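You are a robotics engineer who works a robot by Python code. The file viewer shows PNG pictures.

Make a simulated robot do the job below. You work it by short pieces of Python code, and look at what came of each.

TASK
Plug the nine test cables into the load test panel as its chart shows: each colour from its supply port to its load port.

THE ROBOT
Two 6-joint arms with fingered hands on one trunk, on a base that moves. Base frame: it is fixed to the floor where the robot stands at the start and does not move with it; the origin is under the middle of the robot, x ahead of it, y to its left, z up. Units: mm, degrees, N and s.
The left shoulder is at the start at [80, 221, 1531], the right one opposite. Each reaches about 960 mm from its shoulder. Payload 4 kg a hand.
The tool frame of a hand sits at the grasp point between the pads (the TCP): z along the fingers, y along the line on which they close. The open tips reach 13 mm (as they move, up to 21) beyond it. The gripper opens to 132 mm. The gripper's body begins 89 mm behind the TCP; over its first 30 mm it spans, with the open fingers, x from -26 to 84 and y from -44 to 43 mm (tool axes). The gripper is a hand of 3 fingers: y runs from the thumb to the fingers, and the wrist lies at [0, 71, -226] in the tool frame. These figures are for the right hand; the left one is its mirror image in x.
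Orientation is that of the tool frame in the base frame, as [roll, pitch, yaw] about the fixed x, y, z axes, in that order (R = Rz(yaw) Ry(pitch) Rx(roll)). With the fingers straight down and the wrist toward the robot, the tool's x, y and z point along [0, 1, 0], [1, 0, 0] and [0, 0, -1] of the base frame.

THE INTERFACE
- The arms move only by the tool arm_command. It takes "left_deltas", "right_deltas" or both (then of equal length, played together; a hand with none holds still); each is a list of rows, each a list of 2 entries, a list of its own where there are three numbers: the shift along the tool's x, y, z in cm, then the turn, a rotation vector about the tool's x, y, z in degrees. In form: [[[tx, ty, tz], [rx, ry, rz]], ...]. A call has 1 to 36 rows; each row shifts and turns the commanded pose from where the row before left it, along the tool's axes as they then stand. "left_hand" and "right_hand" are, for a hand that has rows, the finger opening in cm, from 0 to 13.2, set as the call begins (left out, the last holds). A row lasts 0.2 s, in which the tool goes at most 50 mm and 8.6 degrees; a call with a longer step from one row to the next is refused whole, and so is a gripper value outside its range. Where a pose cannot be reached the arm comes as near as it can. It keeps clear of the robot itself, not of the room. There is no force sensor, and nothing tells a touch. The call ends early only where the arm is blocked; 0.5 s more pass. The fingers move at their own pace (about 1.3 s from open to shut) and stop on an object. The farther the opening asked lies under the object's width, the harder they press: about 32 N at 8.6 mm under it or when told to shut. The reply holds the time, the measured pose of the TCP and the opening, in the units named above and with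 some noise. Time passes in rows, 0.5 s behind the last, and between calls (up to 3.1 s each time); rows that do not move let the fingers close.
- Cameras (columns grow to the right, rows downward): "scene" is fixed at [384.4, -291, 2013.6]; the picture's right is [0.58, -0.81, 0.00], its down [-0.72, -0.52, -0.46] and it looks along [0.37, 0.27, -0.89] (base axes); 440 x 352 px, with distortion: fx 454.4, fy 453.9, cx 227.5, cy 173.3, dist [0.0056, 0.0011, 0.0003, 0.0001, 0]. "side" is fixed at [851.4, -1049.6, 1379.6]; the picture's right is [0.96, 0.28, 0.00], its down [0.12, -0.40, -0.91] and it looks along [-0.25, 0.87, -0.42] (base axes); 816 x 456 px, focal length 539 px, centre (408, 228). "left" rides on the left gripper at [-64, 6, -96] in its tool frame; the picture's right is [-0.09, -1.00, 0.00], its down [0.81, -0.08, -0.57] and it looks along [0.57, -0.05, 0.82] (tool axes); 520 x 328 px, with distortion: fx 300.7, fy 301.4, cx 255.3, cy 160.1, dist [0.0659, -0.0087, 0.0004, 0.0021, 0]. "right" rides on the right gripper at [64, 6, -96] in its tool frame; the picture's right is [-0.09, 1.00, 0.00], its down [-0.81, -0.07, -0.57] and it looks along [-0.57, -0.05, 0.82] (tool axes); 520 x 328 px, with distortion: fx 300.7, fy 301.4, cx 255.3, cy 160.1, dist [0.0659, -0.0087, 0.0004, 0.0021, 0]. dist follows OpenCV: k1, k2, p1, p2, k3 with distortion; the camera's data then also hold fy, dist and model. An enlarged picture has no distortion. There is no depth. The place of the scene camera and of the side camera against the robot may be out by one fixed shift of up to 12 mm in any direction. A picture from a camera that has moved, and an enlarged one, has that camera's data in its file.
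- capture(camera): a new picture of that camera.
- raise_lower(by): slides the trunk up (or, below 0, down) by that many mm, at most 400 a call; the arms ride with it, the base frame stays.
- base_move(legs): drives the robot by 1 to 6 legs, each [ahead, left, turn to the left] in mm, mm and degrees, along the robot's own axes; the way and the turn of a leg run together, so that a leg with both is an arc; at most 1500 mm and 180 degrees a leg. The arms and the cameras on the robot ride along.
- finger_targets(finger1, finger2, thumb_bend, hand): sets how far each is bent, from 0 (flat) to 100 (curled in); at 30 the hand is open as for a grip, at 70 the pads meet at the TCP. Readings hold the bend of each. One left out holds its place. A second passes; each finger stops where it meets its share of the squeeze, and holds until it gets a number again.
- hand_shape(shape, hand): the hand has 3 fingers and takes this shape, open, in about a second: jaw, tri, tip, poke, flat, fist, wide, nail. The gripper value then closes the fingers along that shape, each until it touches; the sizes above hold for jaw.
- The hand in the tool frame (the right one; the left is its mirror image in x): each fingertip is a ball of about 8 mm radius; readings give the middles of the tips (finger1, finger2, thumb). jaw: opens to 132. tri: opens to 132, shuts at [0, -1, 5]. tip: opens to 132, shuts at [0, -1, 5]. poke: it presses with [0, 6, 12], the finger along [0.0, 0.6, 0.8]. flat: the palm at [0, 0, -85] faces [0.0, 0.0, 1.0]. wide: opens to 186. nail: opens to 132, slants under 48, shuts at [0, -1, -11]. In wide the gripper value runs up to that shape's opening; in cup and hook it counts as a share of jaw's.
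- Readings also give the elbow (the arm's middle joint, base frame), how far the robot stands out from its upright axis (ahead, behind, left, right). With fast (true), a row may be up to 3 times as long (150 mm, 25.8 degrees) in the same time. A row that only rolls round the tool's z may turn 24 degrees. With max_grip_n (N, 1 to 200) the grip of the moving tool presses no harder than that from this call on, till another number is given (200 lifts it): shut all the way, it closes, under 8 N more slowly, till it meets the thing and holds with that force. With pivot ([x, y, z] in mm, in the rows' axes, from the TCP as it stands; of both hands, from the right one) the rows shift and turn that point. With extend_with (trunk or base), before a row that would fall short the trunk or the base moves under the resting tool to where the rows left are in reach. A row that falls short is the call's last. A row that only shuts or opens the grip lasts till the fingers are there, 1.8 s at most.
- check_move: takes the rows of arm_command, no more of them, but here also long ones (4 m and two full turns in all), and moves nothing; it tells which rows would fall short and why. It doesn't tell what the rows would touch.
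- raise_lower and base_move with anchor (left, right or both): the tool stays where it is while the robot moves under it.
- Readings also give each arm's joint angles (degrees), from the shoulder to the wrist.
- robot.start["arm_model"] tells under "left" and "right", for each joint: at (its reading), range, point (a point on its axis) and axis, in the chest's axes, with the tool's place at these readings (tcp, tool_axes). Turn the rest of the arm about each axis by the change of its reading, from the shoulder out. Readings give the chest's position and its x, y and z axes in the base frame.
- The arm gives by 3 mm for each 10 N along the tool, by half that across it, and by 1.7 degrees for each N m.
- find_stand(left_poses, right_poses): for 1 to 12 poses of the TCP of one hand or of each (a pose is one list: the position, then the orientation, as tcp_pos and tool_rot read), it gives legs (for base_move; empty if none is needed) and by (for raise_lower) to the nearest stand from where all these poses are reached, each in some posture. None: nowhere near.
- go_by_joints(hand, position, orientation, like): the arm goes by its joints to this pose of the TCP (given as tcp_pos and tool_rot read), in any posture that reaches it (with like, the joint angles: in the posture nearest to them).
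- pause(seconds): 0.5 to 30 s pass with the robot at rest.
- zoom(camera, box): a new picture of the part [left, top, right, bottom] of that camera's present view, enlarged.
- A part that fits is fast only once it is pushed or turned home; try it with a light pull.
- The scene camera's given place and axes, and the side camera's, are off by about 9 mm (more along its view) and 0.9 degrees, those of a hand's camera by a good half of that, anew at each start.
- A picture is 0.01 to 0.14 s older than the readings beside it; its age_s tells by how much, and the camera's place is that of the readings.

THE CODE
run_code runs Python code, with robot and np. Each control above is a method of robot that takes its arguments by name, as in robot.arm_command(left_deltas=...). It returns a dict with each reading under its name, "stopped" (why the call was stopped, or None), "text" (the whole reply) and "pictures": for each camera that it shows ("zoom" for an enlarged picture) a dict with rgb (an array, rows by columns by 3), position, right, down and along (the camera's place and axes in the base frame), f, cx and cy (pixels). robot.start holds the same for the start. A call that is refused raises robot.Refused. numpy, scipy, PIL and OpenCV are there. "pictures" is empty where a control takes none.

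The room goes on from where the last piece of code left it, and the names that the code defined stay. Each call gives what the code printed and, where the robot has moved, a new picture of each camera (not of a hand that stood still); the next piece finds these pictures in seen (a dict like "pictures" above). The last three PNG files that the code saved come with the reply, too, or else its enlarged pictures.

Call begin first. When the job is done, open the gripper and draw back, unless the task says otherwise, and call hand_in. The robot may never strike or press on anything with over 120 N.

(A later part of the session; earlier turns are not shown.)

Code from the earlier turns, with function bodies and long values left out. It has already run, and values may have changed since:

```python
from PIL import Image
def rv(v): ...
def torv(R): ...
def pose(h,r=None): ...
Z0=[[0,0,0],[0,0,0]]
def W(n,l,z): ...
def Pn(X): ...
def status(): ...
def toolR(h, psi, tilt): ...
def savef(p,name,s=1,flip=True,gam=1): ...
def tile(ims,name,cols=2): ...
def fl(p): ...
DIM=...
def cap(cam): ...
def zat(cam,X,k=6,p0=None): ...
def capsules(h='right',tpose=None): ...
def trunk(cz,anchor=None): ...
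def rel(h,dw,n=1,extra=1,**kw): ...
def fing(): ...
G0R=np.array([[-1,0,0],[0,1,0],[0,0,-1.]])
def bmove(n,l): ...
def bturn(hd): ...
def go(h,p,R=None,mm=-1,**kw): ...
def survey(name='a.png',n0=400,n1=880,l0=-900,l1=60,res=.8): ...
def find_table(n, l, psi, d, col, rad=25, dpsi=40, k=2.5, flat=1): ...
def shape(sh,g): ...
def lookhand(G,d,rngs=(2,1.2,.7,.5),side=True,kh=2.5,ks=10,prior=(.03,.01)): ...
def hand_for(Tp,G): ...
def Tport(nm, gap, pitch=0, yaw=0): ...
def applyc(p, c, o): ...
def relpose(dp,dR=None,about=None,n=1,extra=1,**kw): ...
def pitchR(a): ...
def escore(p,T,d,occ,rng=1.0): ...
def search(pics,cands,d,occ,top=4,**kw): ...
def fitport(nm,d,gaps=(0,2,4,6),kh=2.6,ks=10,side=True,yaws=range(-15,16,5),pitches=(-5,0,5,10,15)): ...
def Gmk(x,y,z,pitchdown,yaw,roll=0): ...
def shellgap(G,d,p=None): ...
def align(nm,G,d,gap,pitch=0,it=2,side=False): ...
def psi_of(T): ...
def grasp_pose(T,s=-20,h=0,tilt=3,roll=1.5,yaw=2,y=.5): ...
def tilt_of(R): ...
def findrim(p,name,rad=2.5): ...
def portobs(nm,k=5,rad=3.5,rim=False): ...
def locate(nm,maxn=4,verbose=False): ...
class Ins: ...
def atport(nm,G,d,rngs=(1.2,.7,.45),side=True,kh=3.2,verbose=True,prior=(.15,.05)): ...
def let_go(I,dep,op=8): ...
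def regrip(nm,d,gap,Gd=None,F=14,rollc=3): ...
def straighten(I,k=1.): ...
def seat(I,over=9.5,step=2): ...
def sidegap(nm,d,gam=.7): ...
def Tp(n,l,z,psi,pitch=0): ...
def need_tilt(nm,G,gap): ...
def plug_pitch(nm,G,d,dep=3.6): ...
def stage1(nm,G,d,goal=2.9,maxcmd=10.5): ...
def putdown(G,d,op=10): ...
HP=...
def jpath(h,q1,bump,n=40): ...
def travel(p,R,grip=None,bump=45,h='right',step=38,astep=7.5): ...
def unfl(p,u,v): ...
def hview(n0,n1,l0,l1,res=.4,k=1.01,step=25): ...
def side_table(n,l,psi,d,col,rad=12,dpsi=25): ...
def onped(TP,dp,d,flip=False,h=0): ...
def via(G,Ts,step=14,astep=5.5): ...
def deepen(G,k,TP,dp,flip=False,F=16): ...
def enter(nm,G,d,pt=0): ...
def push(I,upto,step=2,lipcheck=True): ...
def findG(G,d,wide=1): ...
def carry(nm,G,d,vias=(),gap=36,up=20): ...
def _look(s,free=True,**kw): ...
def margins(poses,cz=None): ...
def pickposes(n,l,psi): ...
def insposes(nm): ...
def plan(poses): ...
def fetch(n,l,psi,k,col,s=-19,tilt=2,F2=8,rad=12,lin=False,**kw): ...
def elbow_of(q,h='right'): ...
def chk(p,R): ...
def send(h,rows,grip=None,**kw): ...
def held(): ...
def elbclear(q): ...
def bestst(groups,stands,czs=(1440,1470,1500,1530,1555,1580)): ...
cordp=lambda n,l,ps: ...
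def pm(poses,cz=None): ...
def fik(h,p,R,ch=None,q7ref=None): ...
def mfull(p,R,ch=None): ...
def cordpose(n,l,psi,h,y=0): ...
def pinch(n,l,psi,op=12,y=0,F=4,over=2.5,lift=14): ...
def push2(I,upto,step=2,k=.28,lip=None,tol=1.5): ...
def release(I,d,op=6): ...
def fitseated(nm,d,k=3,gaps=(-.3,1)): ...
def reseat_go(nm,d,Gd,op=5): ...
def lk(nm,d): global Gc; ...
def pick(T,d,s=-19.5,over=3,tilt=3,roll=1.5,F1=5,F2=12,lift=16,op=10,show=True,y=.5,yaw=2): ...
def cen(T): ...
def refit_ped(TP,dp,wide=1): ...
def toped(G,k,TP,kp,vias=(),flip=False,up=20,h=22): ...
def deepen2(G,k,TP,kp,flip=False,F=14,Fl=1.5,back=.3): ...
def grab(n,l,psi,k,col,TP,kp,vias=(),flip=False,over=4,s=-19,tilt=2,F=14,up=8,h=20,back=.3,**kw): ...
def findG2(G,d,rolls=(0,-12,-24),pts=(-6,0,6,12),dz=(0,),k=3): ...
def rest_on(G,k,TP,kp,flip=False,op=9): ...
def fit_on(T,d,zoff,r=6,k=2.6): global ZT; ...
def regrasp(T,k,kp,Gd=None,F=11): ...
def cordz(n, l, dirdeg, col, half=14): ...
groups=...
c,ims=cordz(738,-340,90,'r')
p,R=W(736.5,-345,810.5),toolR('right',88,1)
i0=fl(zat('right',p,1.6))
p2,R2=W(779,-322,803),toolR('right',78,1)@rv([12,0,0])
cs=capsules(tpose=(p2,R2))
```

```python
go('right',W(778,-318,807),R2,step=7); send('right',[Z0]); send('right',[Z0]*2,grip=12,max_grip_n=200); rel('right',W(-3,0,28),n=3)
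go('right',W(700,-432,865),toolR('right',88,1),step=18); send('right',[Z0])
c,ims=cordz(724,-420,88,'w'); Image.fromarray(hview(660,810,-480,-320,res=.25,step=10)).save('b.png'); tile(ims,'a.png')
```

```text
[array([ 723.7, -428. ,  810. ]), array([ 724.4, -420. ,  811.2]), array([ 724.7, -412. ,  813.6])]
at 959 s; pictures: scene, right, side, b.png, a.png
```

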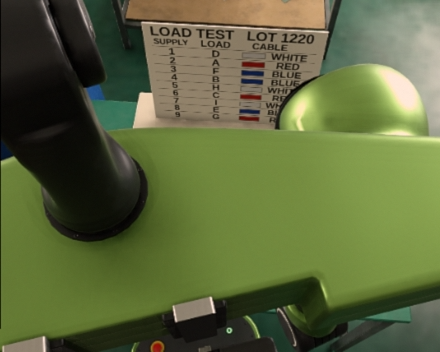

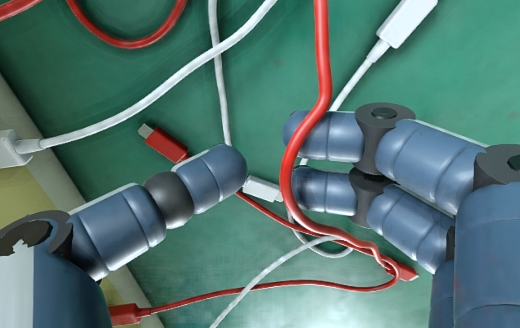

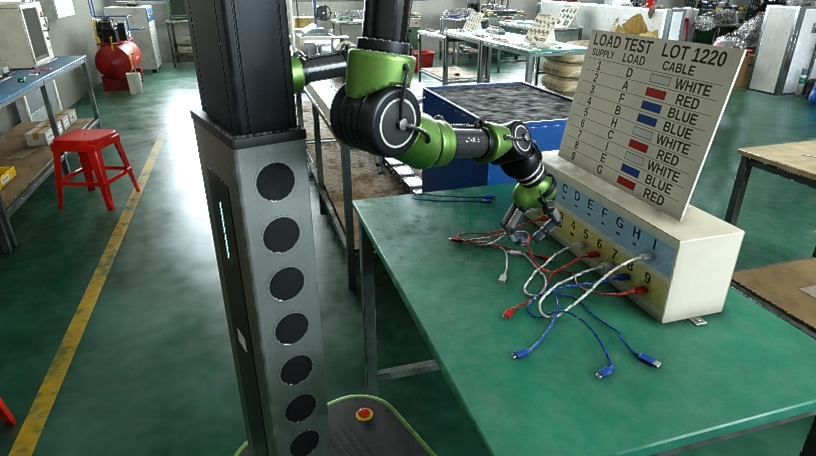

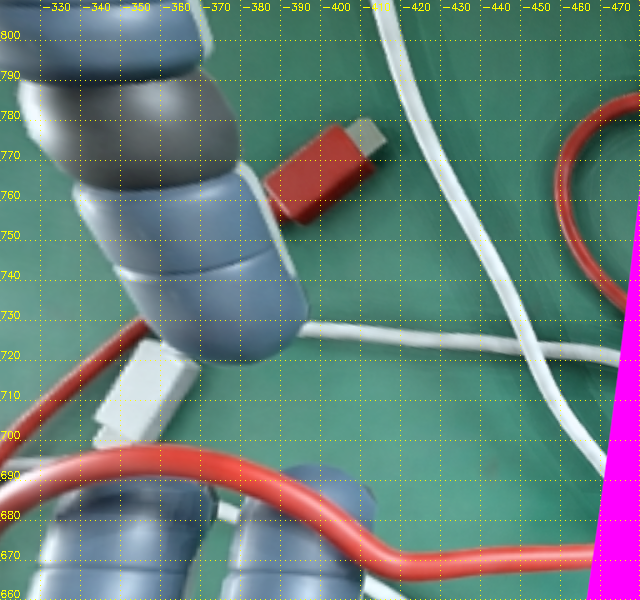

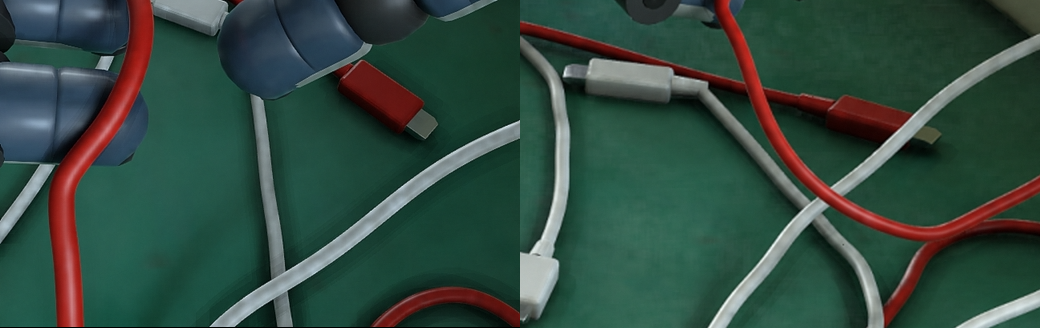

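```python
Image.fromarray(zat('side',W(680,-330,815),4.5)['rgb']).save('a.png'); savef(cap('right'),'b.png',2); print(fing())
ims=[sidegap(k,DIM['A'])[1] for k in '6']
```

```text
w 12.0 tips [[11.2, 14.3, -12.0], [-12.2, 13.8, -10.9], [-0.1, -15.1, -11.2]]
6 side gap -0.41 dz -0.28 ] yaw -0.1 pitch(up+) 2.2 roll -1.4 [0.98]
at 959 s; pictures: a.png, b.png
```

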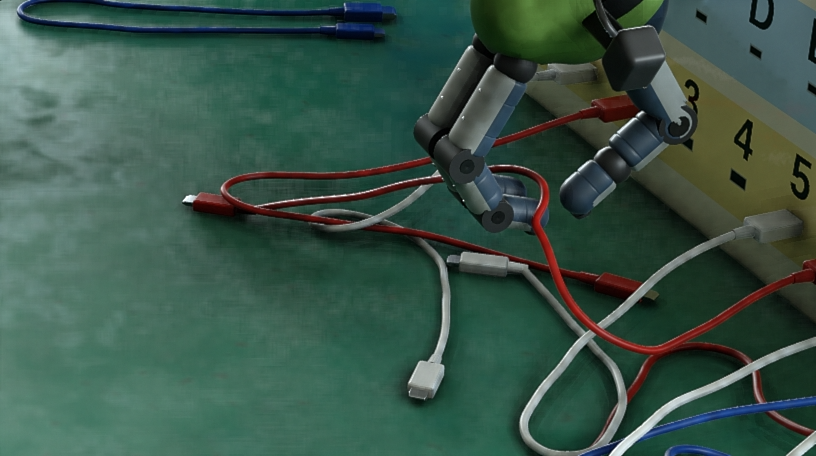

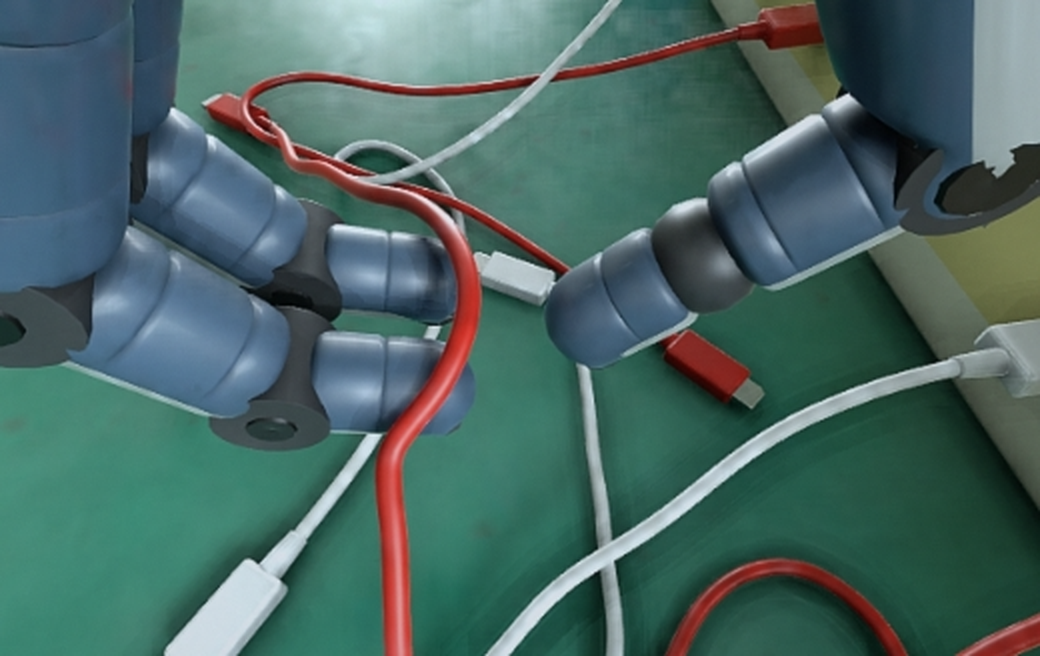

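```python
go('right',W(690,-425,855),toolR('right',88,1),step=8); send('right',[Z0]*4,grip=125,max_grip_n=200)
i0=fl(cap('right')); i1=zat('side',W(680,-380,815),4.5)['rgb'][64:392,148:668]; tile([i0,i1],'a.png')
```

```text
at 963 s; pictures: scene, right, side, a.png
```

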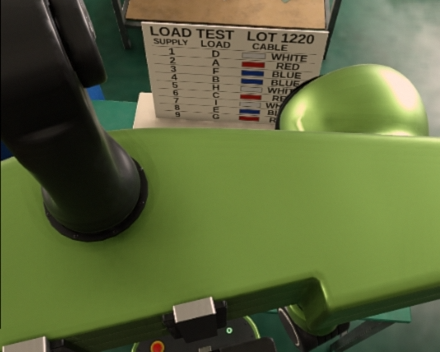

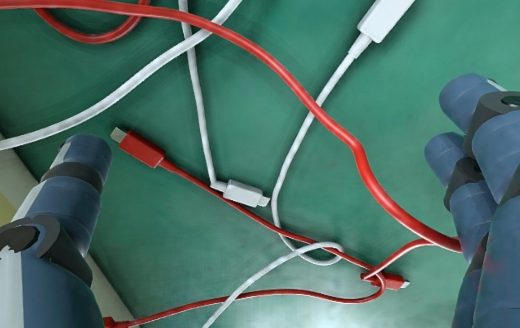

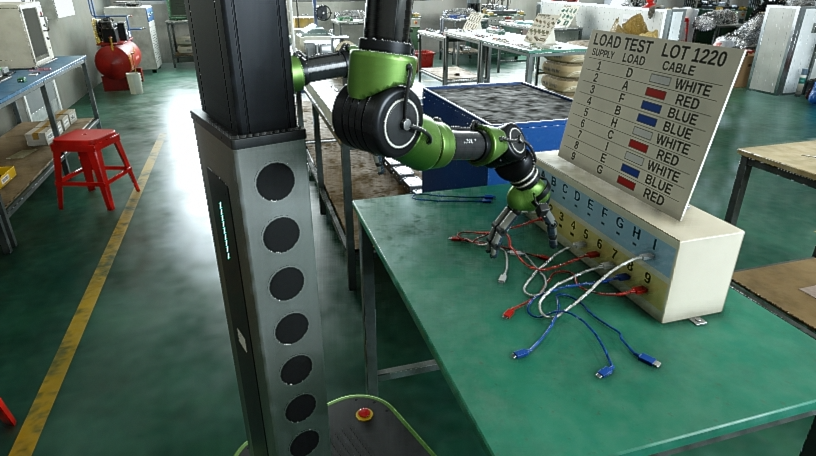

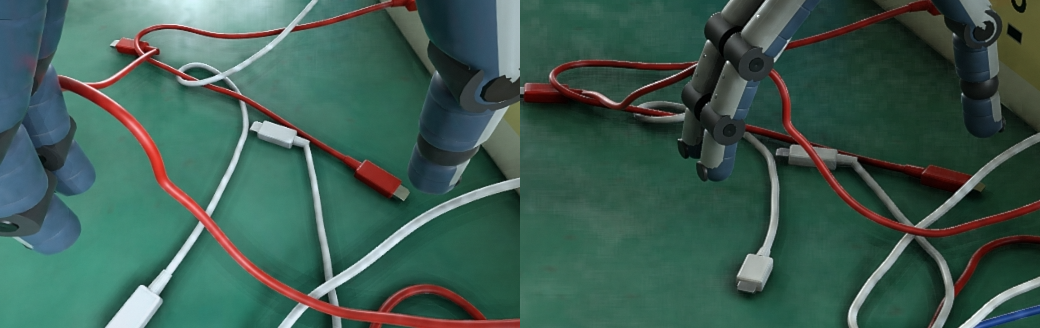

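```python
rel('right',W(-12,-35,25),n=5); send('right',[Z0])
i0=fl(cap('right')); i1=zat('side',W(680,-380,825),4.5)['rgb'][64:392,148:668]; tile([i0,i1],'a.png')
```

```text
at 964 s; pictures: scene, right, side, a.png
```

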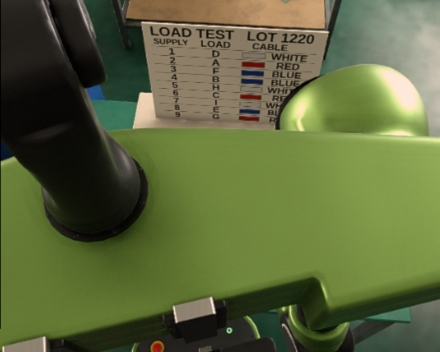

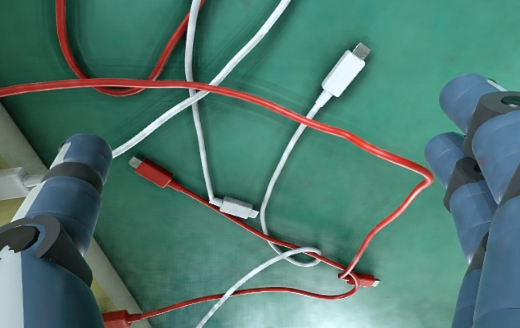

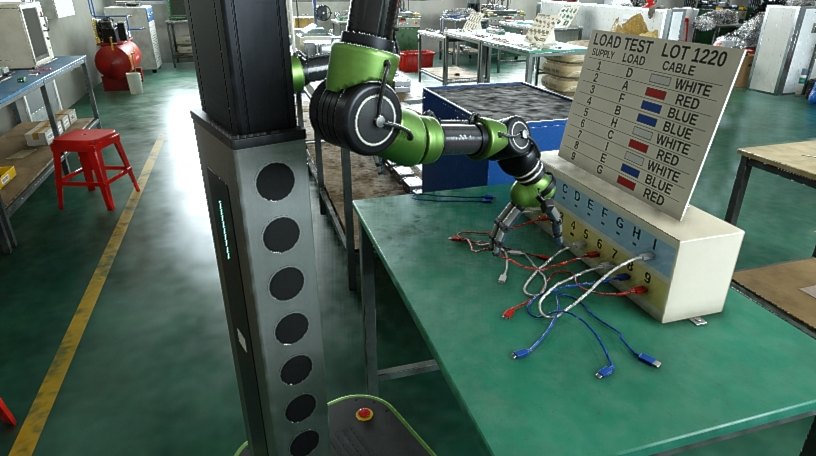

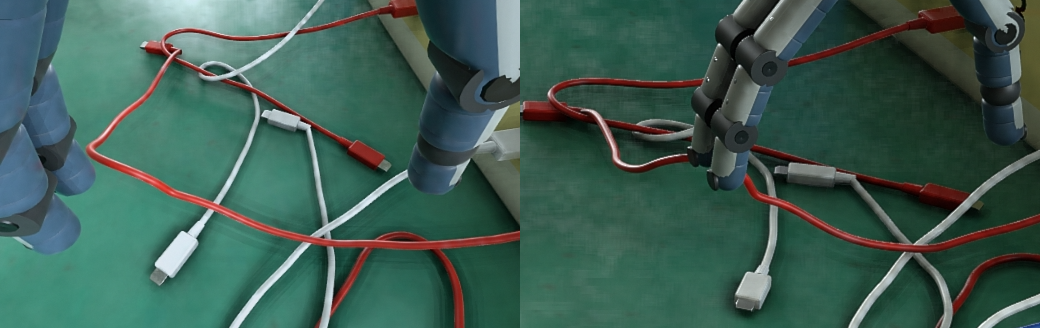

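```python
go('right',W(690,-440,905),toolR('right',88,1),step=15); send('right',[Z0]*2,grip=14)
go('right',W(700,-425,875),toolR('right',88,1),step=15); send('right',[Z0])
c,ims=cordz(725,-412,88,'w',half=8); c2,ims2=cordz(690,-440,135,'r',half=25); tile(ims+ims2,'a.png'); survey('b.png',n0=480,l0=-700,l1=-150,res=.5)
```

```text
[array([ 723.4, -419.9,  806.4]), array([ 724.2, -412. ,  807.1]), array([ 725.2, -404. ,  806. ])]
[array([ 684.9, -456.4,  820.9]), array([ 676.7, -453.3,  823.8]), array([ 668.5, -450.1,  827.9])]
at 969 s; pictures: scene, right, side, a.png, b.png
```

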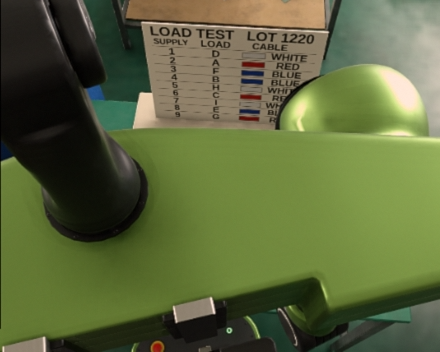

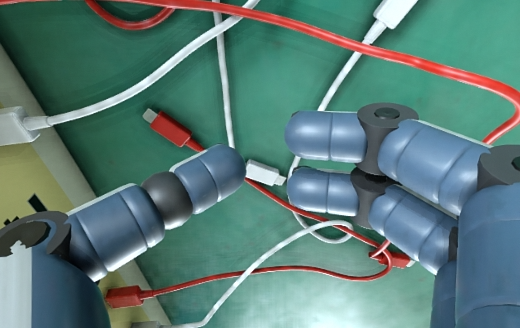

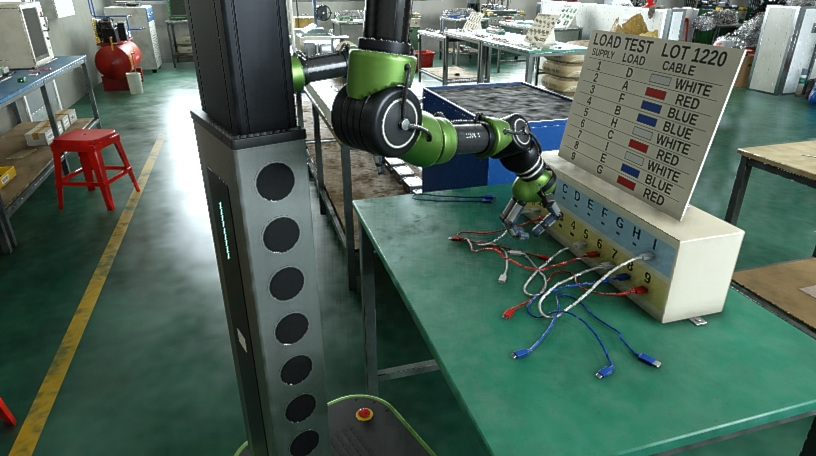

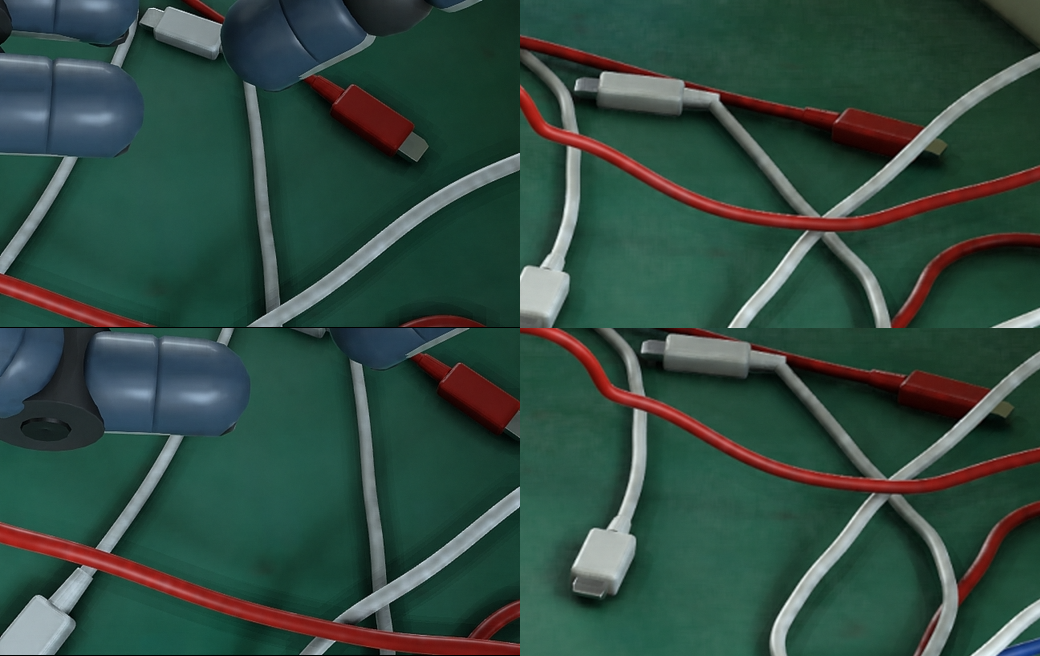

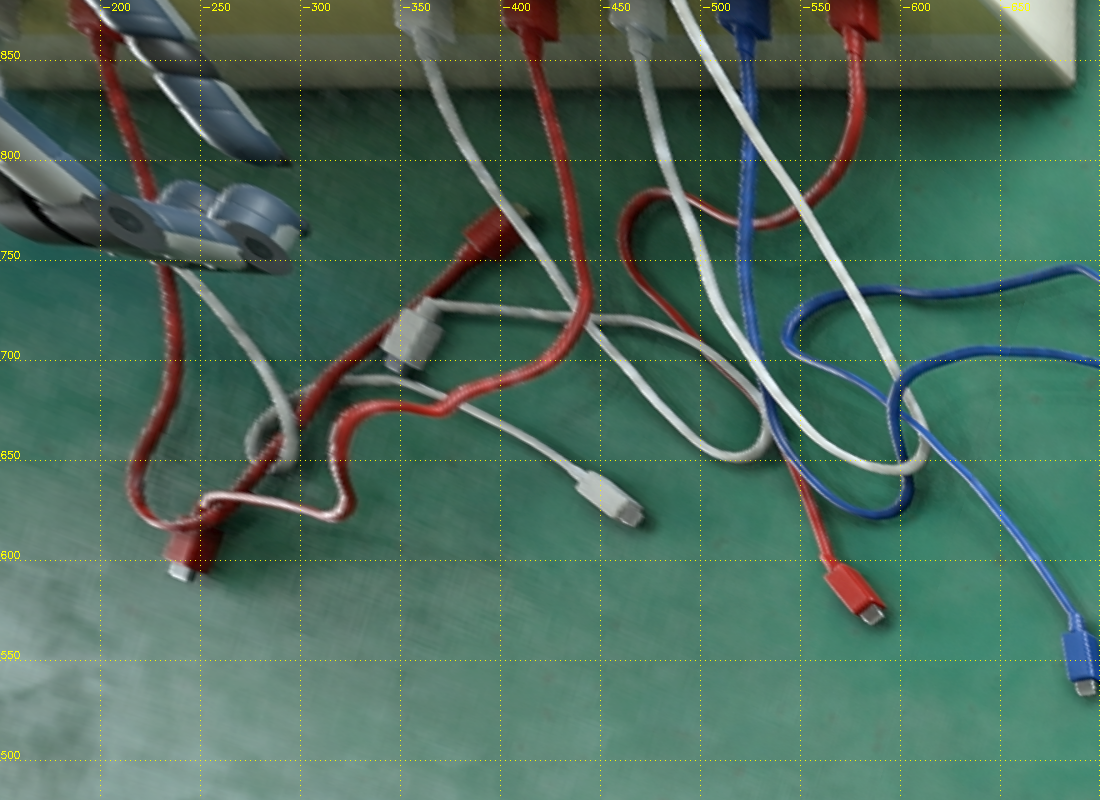

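```python
ims=pinch(725.5,-412,88,op=12)
tile(ims,'a.png')
```

```text
w 0.1 tips [[12.4, 3.2, -10.5], [-11.5, 3.8, -10.4], [0.8, -7.2, -12.2]]
w 0.1 tips [[12.4, 3.2, -10.5], [-11.5, 3.8, -10.4], [0.8, -5.7, -12.0]]
at 976 s; pictures: scene, right, side, a.png
```

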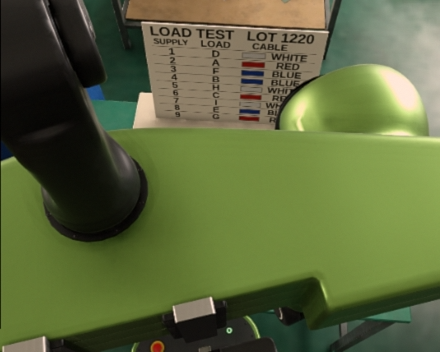

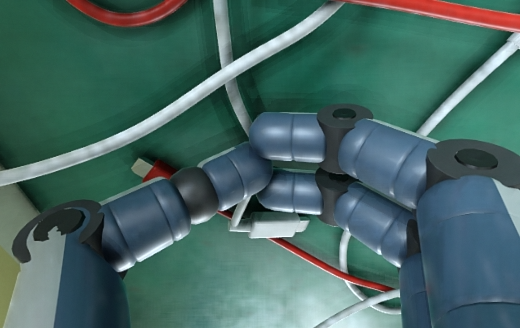

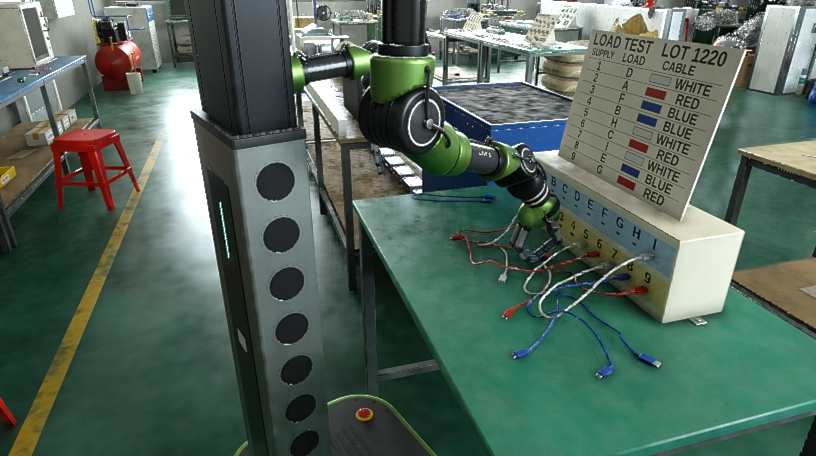

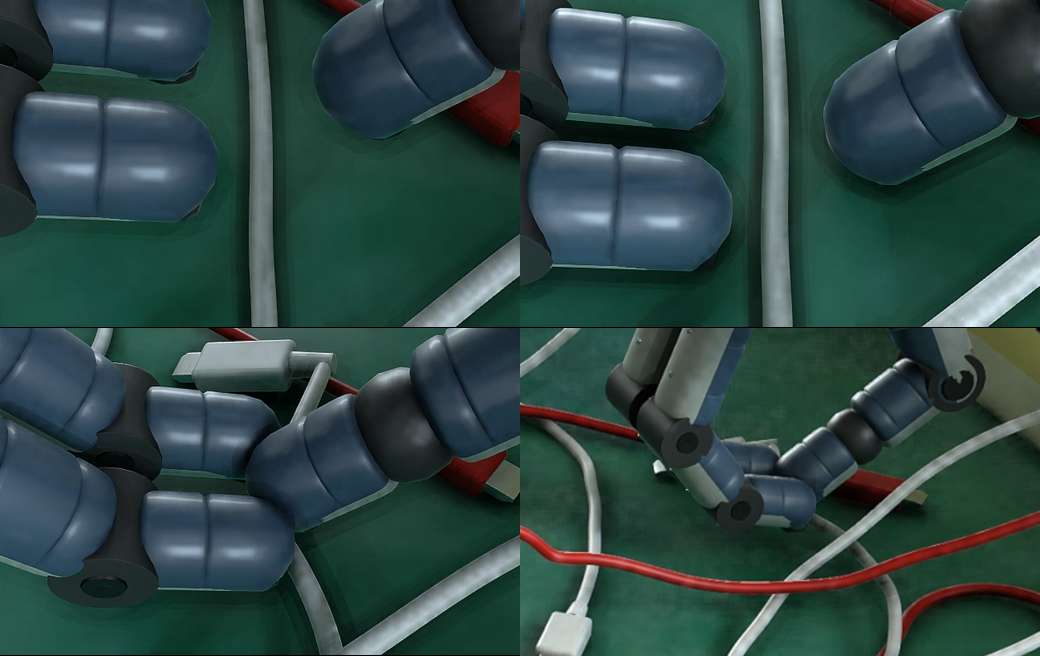

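```python
way=[(722,-415,850,88),(712,-430,925,88),(620,-450,935,92),(520,-430,905,100)]
ps=[(W(n,l,z),toolR('right',a,1)) for n,l,z,a in way]; print(pm(ps)); ims=[]
for i,(p,R) in enumerate(ps):
    go('right',p,R,step=12,astep=5)
    if i in (1,3): send('right',[Z0]*2); ims.append(zat('side',(p+W(680,-450,800))/2,3.2)['rgb'])
tile(ims,'a.png',1)
```

```text
[29, 28, 28, 20]
at 986 s; pictures: scene, right, side, a.png
```

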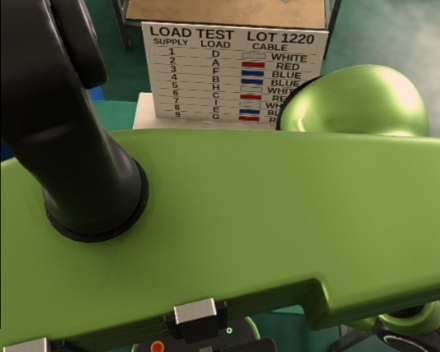

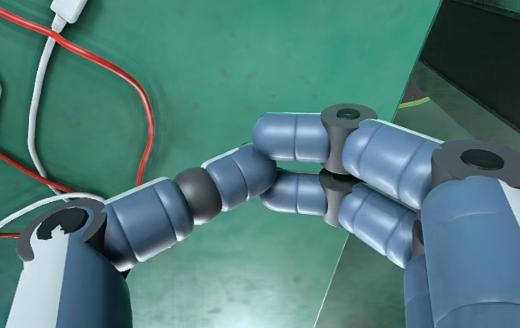

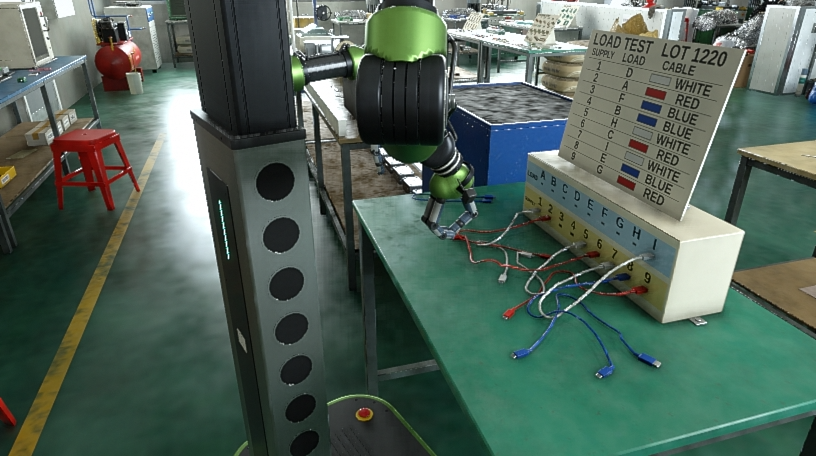

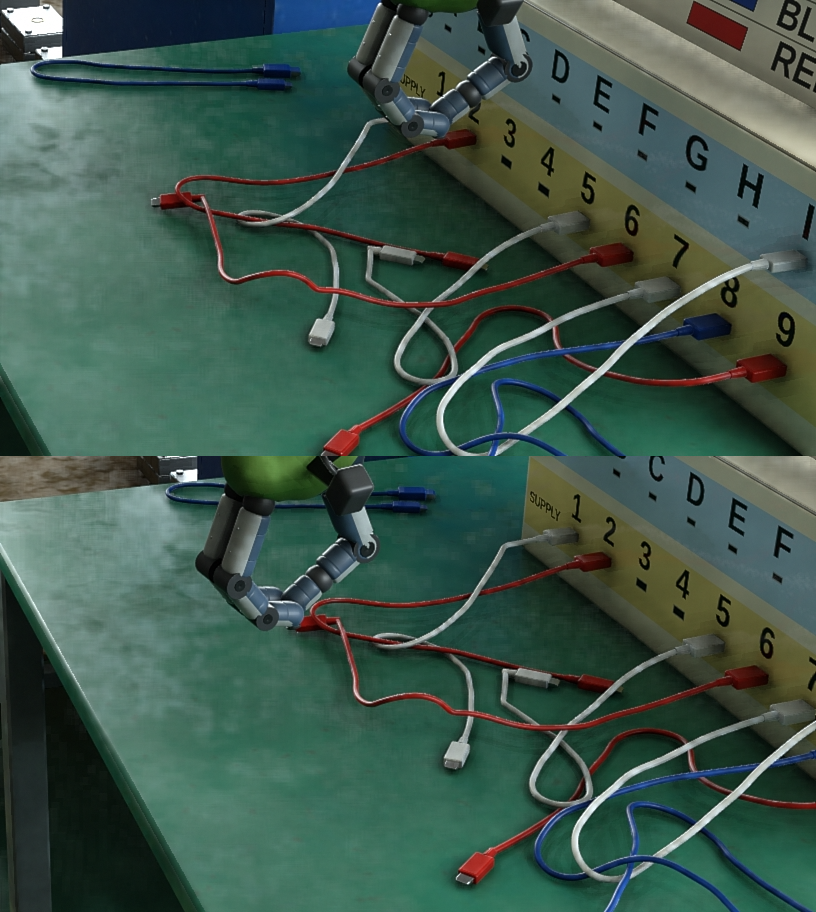

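```python
go('right',W(640,-385,905),toolR('right',0,1),step=25,grip=110,max_grip_n=200); send('right',[Z0])
Image.fromarray(hview(620,810,-490,-290,res=.2,step=10)).save('a.png')
```

```text
at 992 s; pictures: scene, right, side, a.png
```

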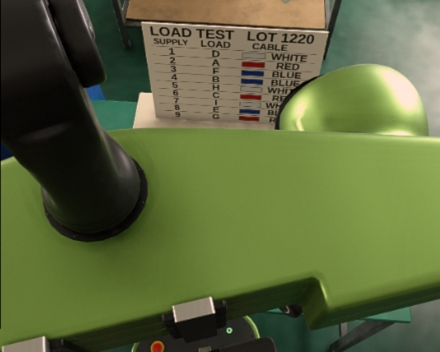

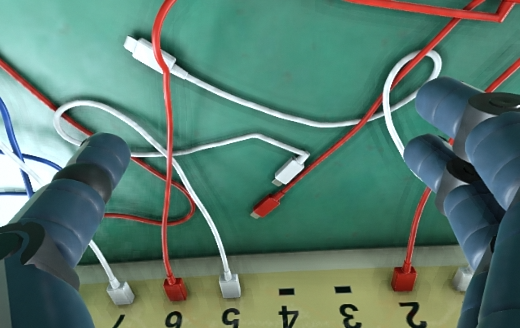

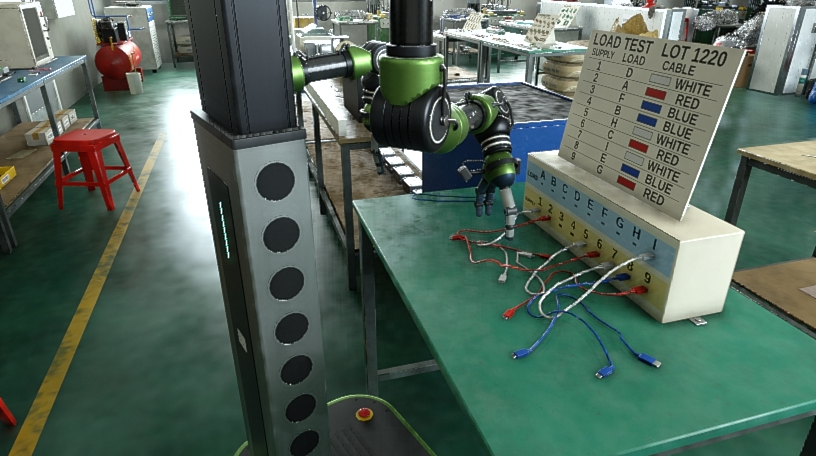

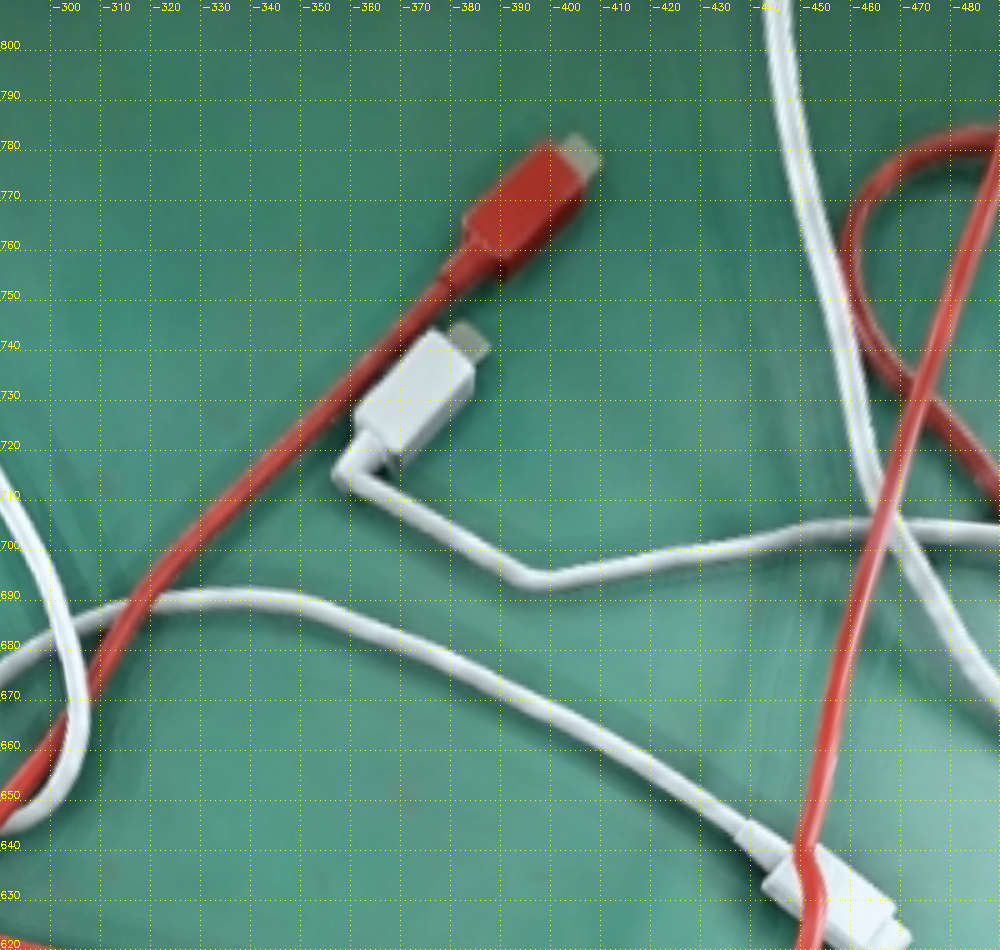

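```python
def nmaxof(p,R,zmax=980):
    pts=Pn(p+HP@R.T); m=pts[:,2]<zmax; return pts[m,0].max().round(),pts[:,0].max().round()
print(HP)
for cz in (1500,1530,1560,1585): print(cz,pm(pickposes(764,-390,-38),cz),pm(pickposes(726,-369,-35),cz),pm(insposes('A'),cz))
p,R=pickposes(764,-390,-38)[0]; print(nmaxof(p,R),chk(p+[0,0,45],R)[:200])
TW2,i0=side_table(731,-373,-40,DIM['C'],'w'); TR1,i1=side_table(769,-395,-42,DIM['C'],'r'); tile([i0,i1],'a.png')
```

```text
[[   0.    0.   15.]
 [  12.   45.    0.]
 [ -12.   45.    0.]
 [   0.  -40.    0.]
 [ -24.   66.  -48.]
 [ -12.  -70.  -48.]
 [  24.   66.  -48.]
 [  12.  -70.  -48.]
 [  84.    6.  -96.]
 [ -28.    0. -120.]
 [ -45.   71. -226.]
 [  45.   71. -226.]]
1500 [4, -5] [2, -7] [-2, 7]
1530 [11, 0] [8, -2] [3, 12]
1560 [6, 6] [11, 4] [7, 8]
1585 [-8, 12] [4, 9] [11, 1]
(np.float64(822.0), np.float64(837.0)) every row is in reach
right fingertips at the last pose, as now bent (base frame): [[848.0, 141.0, 835.0], [872.0, 139.0, 836.0], [847.0, 13.0, 837.0]]
side coarse 0.30 pos [ 738.9  -380.7   803.35] yaw -47.2 pitch(up+) -0.1 roll 0.1 [0.43]
side coarse 0.57 pos [ 776.44 -403.2   803.35] yaw -46.0 pitch(up+) 0.0 roll -0.0 [0.77]
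at 992 s; pictures: scene, side, a.png
```

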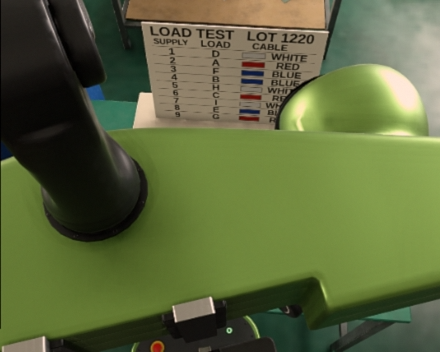

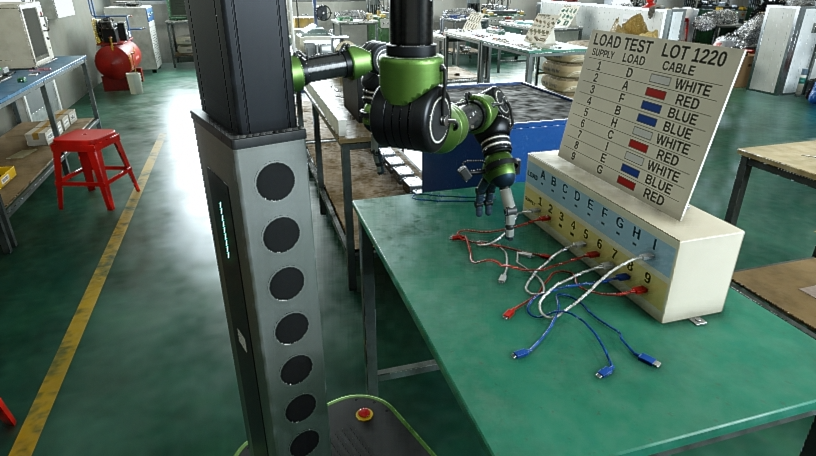

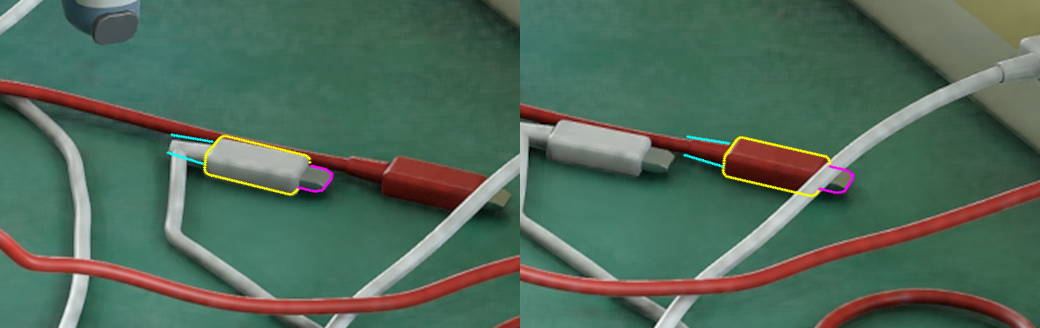

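```python
def rest_on(G,k,TP,kp,flip=False,op=9):
    d,dp=DIM[k],DIM[kp]; w=torv(G0R.T@G[1]); Gl=Gmk(*G[0],w[1],w[2],np.clip(w[0],-7,7))
    go('right',*hand_for(onped(TP,dp,d,flip,h=6),Gl),step=6); send('right',[Z0])
    go('right',*hand_for(onped(TP,dp,d,flip,h=0),Gl),step=3); send('right',[Z0]*2,grip=0,max_grip_n=1.5)
    send('right',[Z0]*3,grip=d['W']+op,max_grip_n=200)
    Tq=onped(TP,dp,d,flip,h=0); T,q,i0=fit_on(Tq,d,dp['H'])
    return T,q,[i0,zat('side',Tq[0]+Tq[1]@[-12,0,0],10)['rgb'][64:392,148:668]]
PK=dict(s=-18.5,tilt=1.5,over=4.5,F2=0,yaw=5,op=9,y=.8)
send('right',[Z0],grip=26); trunk(1560)
go('right',W(720,-375,850),toolR('right',-30,1),step=18)
send('right',[Z0]); TW2,ip=find_table(731,-373,-42,DIM['C'],'w',8,15)
T,G,ims=fetch(*cen(TR1),'C','r',lin=True,**PK); ims=[ip]+ims[-1:]
if T is not None:
    TP,q,ip=fit_on(TW2,DIM['C'],0,r=4.5); ims.append(ip)
    if q<.6: TP=TW2
    via(G,[onped(TP,DIM['C'],DIM['C'],h=10)],step=10)
    if held(): T,q,i2=rest_on(G,'C',TP,'C'); ims+=i2
    else: print('LOST')
tile(ims,'a.png')
```

```text
coarse 0.54 pos [ 739.14 -381.29  803.35] yaw -42.9 pitch(up+) -0.0 roll 0.0 [1.0]
coarse 0.94 pos [ 776.3  -403.4   803.35] yaw -46.2 pitch(up+) 0.0 roll -0.0 [0.99]
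down [ 765.65 -389.98  797.6 ] inhand [-18.23  -1.98  -5.05] rot(roll,pitch,yaw in plug axes) [ 1.56  1.15 -4.78] [0.92]
w 9.2 tips [[12.5, 9.8, -12.0], [-11.7, 10.6, -11.6], [-0.7, -12.9, -13.0]]
t1004.0 pos [ 776.55 -403.85  803.28] yaw -49.4 pitch(up+) 0.2 roll -0.7 | inhand [-18.22  -2.94  -5.49] rot(roll,pitch,yaw in plug axes) [ 0.92  1.31 -7.93] sh [0. 0. 0.] [0.93]
t1005.0 pos [ 775.78 -405.39  814.8 ] yaw -50.6 pitch(up+) 2.7 roll 0.9 | inhand [-18.63  -3.25  -4.69] rot(roll,pitch,yaw in plug axes) [ 2.12 -1.37 -9.21] sh [0. 0. 0.] [0.94]
HELD w 7.7 tips [[12.2, 10.1, -11.5], [-11.7, 10.6, -11.6], [-0.7, -12.9, -13.0]]
on ped pos [ 738.71 -381.35  803.4 ] yaw -42.7 pitch(up+) -0.0 roll 0.0 [1.0] inhand [25.32 -9.44  5.9 ] rot(roll,pitch,yaw in plug axes) [ 1.59  1.35 -1.3 ]
on ped pos [ 737.82 -383.28  809.74] yaw -45.6 pitch(up+) -0.0 roll 0.2 [0.94] inhand [-18.24  -4.36  -3.89] rot(roll,pitch,yaw in plug axes) [  2.11  -1.59 -12.38]
at 1011 s; pictures: scene, right, side, a.png
```

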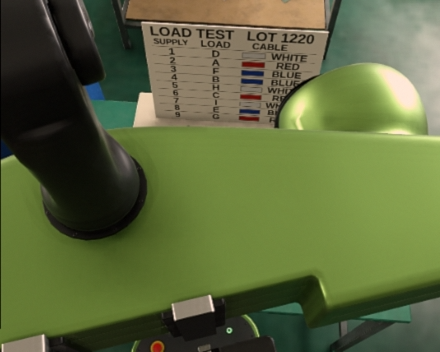

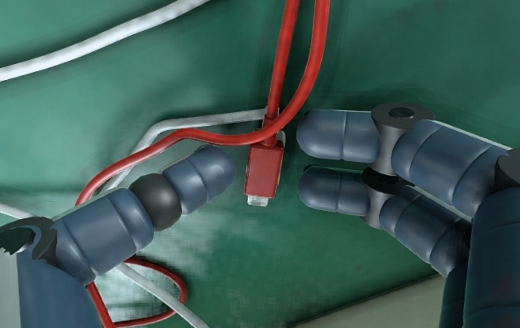

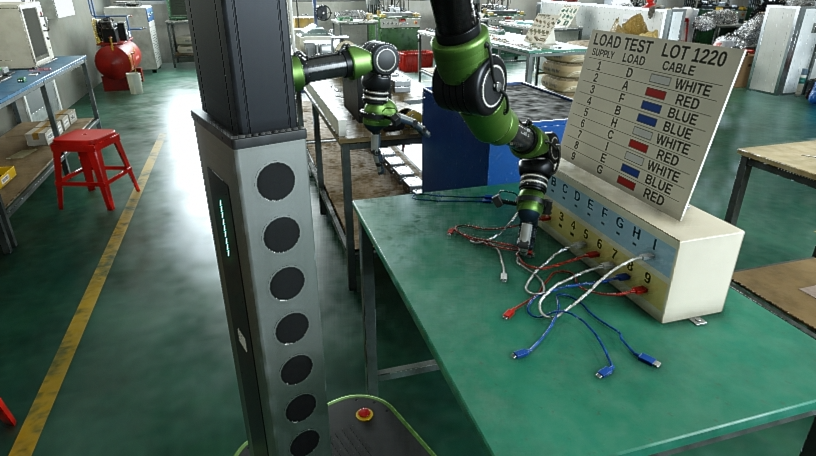

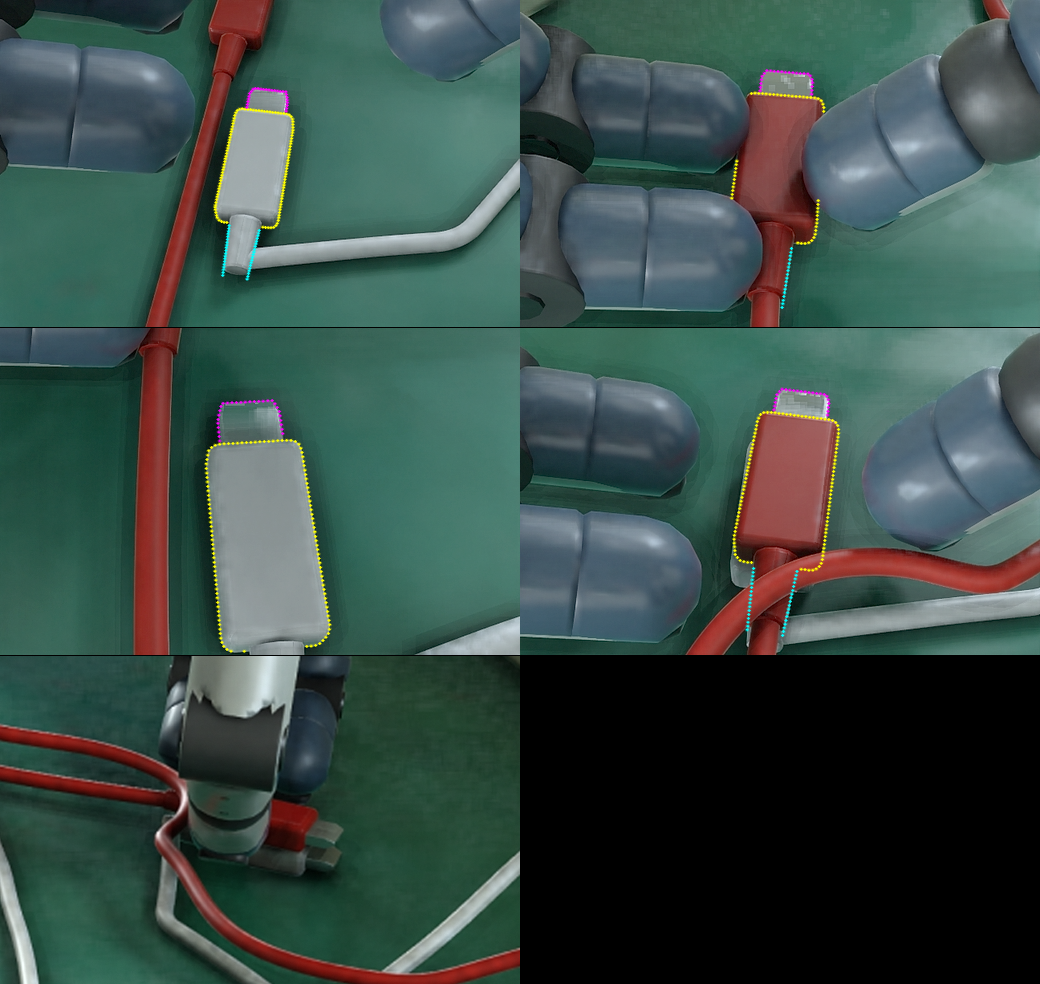

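```python
GC=Gmk(-20,-2.5,-9.8,5,-7,-5)
G2,q,ims=regrasp(T,'C','C',GC)
tile(ims[1:]+[zat('side',W(720,-370,825),6)['rgb'][64:392,148:668]],'a.png')
```

```text
on ped pos [ 739.01 -382.94  809.84] yaw -47.3 pitch(up+) 0.7 roll 0.2 [0.7] inhand [-20.32  -1.86  -8.37] rot(roll,pitch,yaw in plug axes) [-4.87  4.51 -8.71]
inhand [-20.91  -2.95  -6.98] rot(roll,pitch,yaw in plug axes) [-3.99  6.26 -8.57] [0.86] w 6.9 tips [[11.9, 11.0, -10.9], [-11.7, 10.8, -10.0], [0.6, -12.5, -11.2]]
inhand [-19.94  -2.93  -7.55] rot(roll,pitch,yaw in plug axes) [-1.76  7.11 -8.07] [0.92] w 6.8 tips [[11.9, 11.0, -10.9], [-11.7, 10.8, -10.0], [0.6, -12.5, -11.2]]
SHALLOW, kept light
at 1015 s; pictures: scene, right, side, a.png
```

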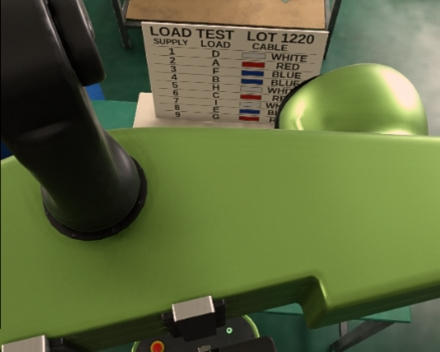

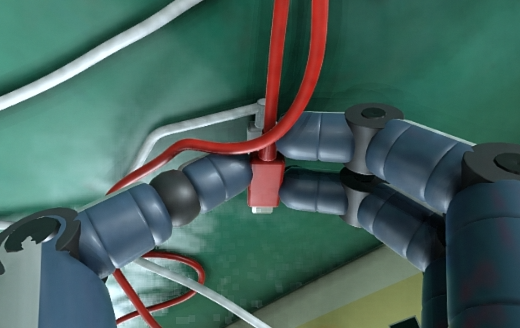

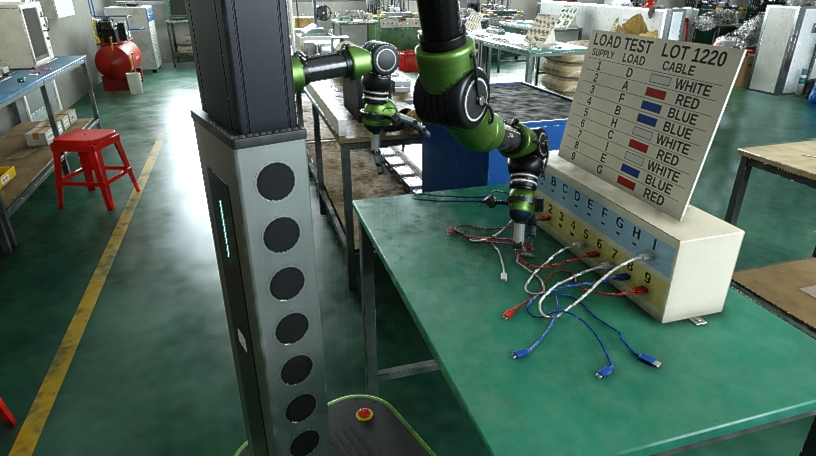

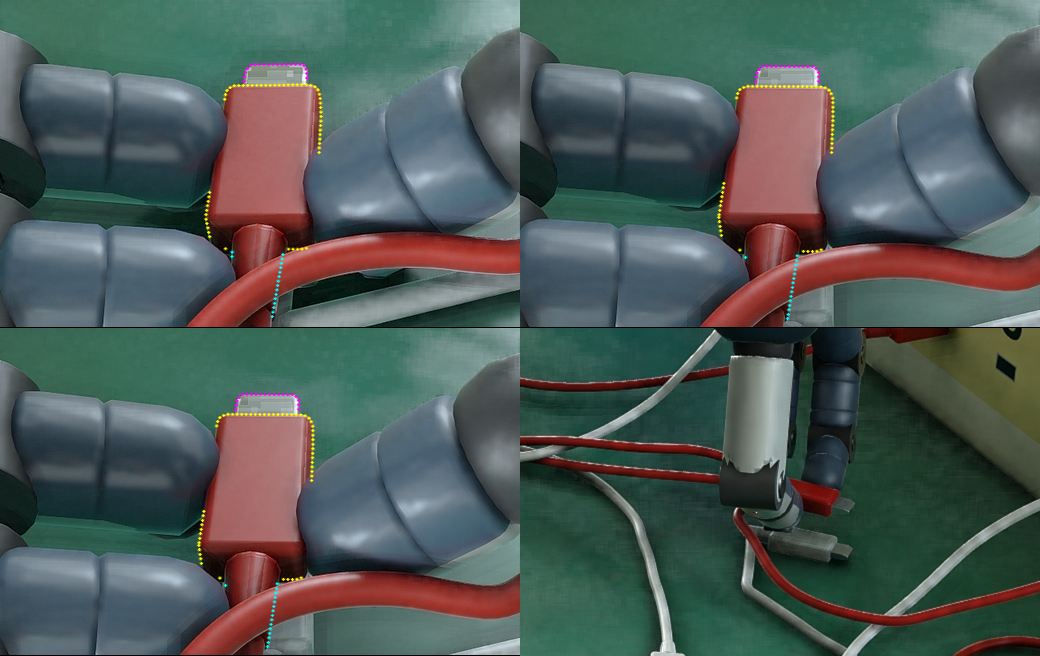

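```python
send('right',[Z0]*2,grip=0,max_grip_n=7); G,q,i0=findG(G2,DIM['C'])
vias=[Tp(755,-400,835,-45,10),Tp(765,-405,865,-40,28)]
print(pm([hand_for(v,G) for v in vias]),[nmaxof(*hand_for(v,G)) for v in vias])
if abs(torv(G0R.T@G[1])[0])<12:
    via(G,vias,step=10); send('right',[Z0]*2); G,q,i1=findG(G,DIM['C'])
    tile([i0,i1,zat('side',W(720,-370,835),5)['rgb'][64:392,148:668]],'a.png')
else: tile([i0],'a.png')
```

```text
inhand [-20.08  -2.6   -7.81] rot(roll,pitch,yaw in plug axes) [-2.37  6.26 -7.78] [0.89] w 6.8 tips [[11.9, 11.0, -10.9], [-11.7, 10.8, -10.0], [0.6, -12.5, -11.2]]
[11, 9] [(np.float64(790.0), np.float64(790.0)), (np.float64(788.0), np.float64(788.0))]
inhand [-19.9   -2.71  -7.71] rot(roll,pitch,yaw in plug axes) [-4.01  6.36 -7.95] [0.98] w 6.8 tips [[11.9, 11.0, -10.9], [-11.7, 10.8, -10.0], [-0.2, -12.1, -11.6]]
at 1019 s; pictures: scene, right, side, a.png
```

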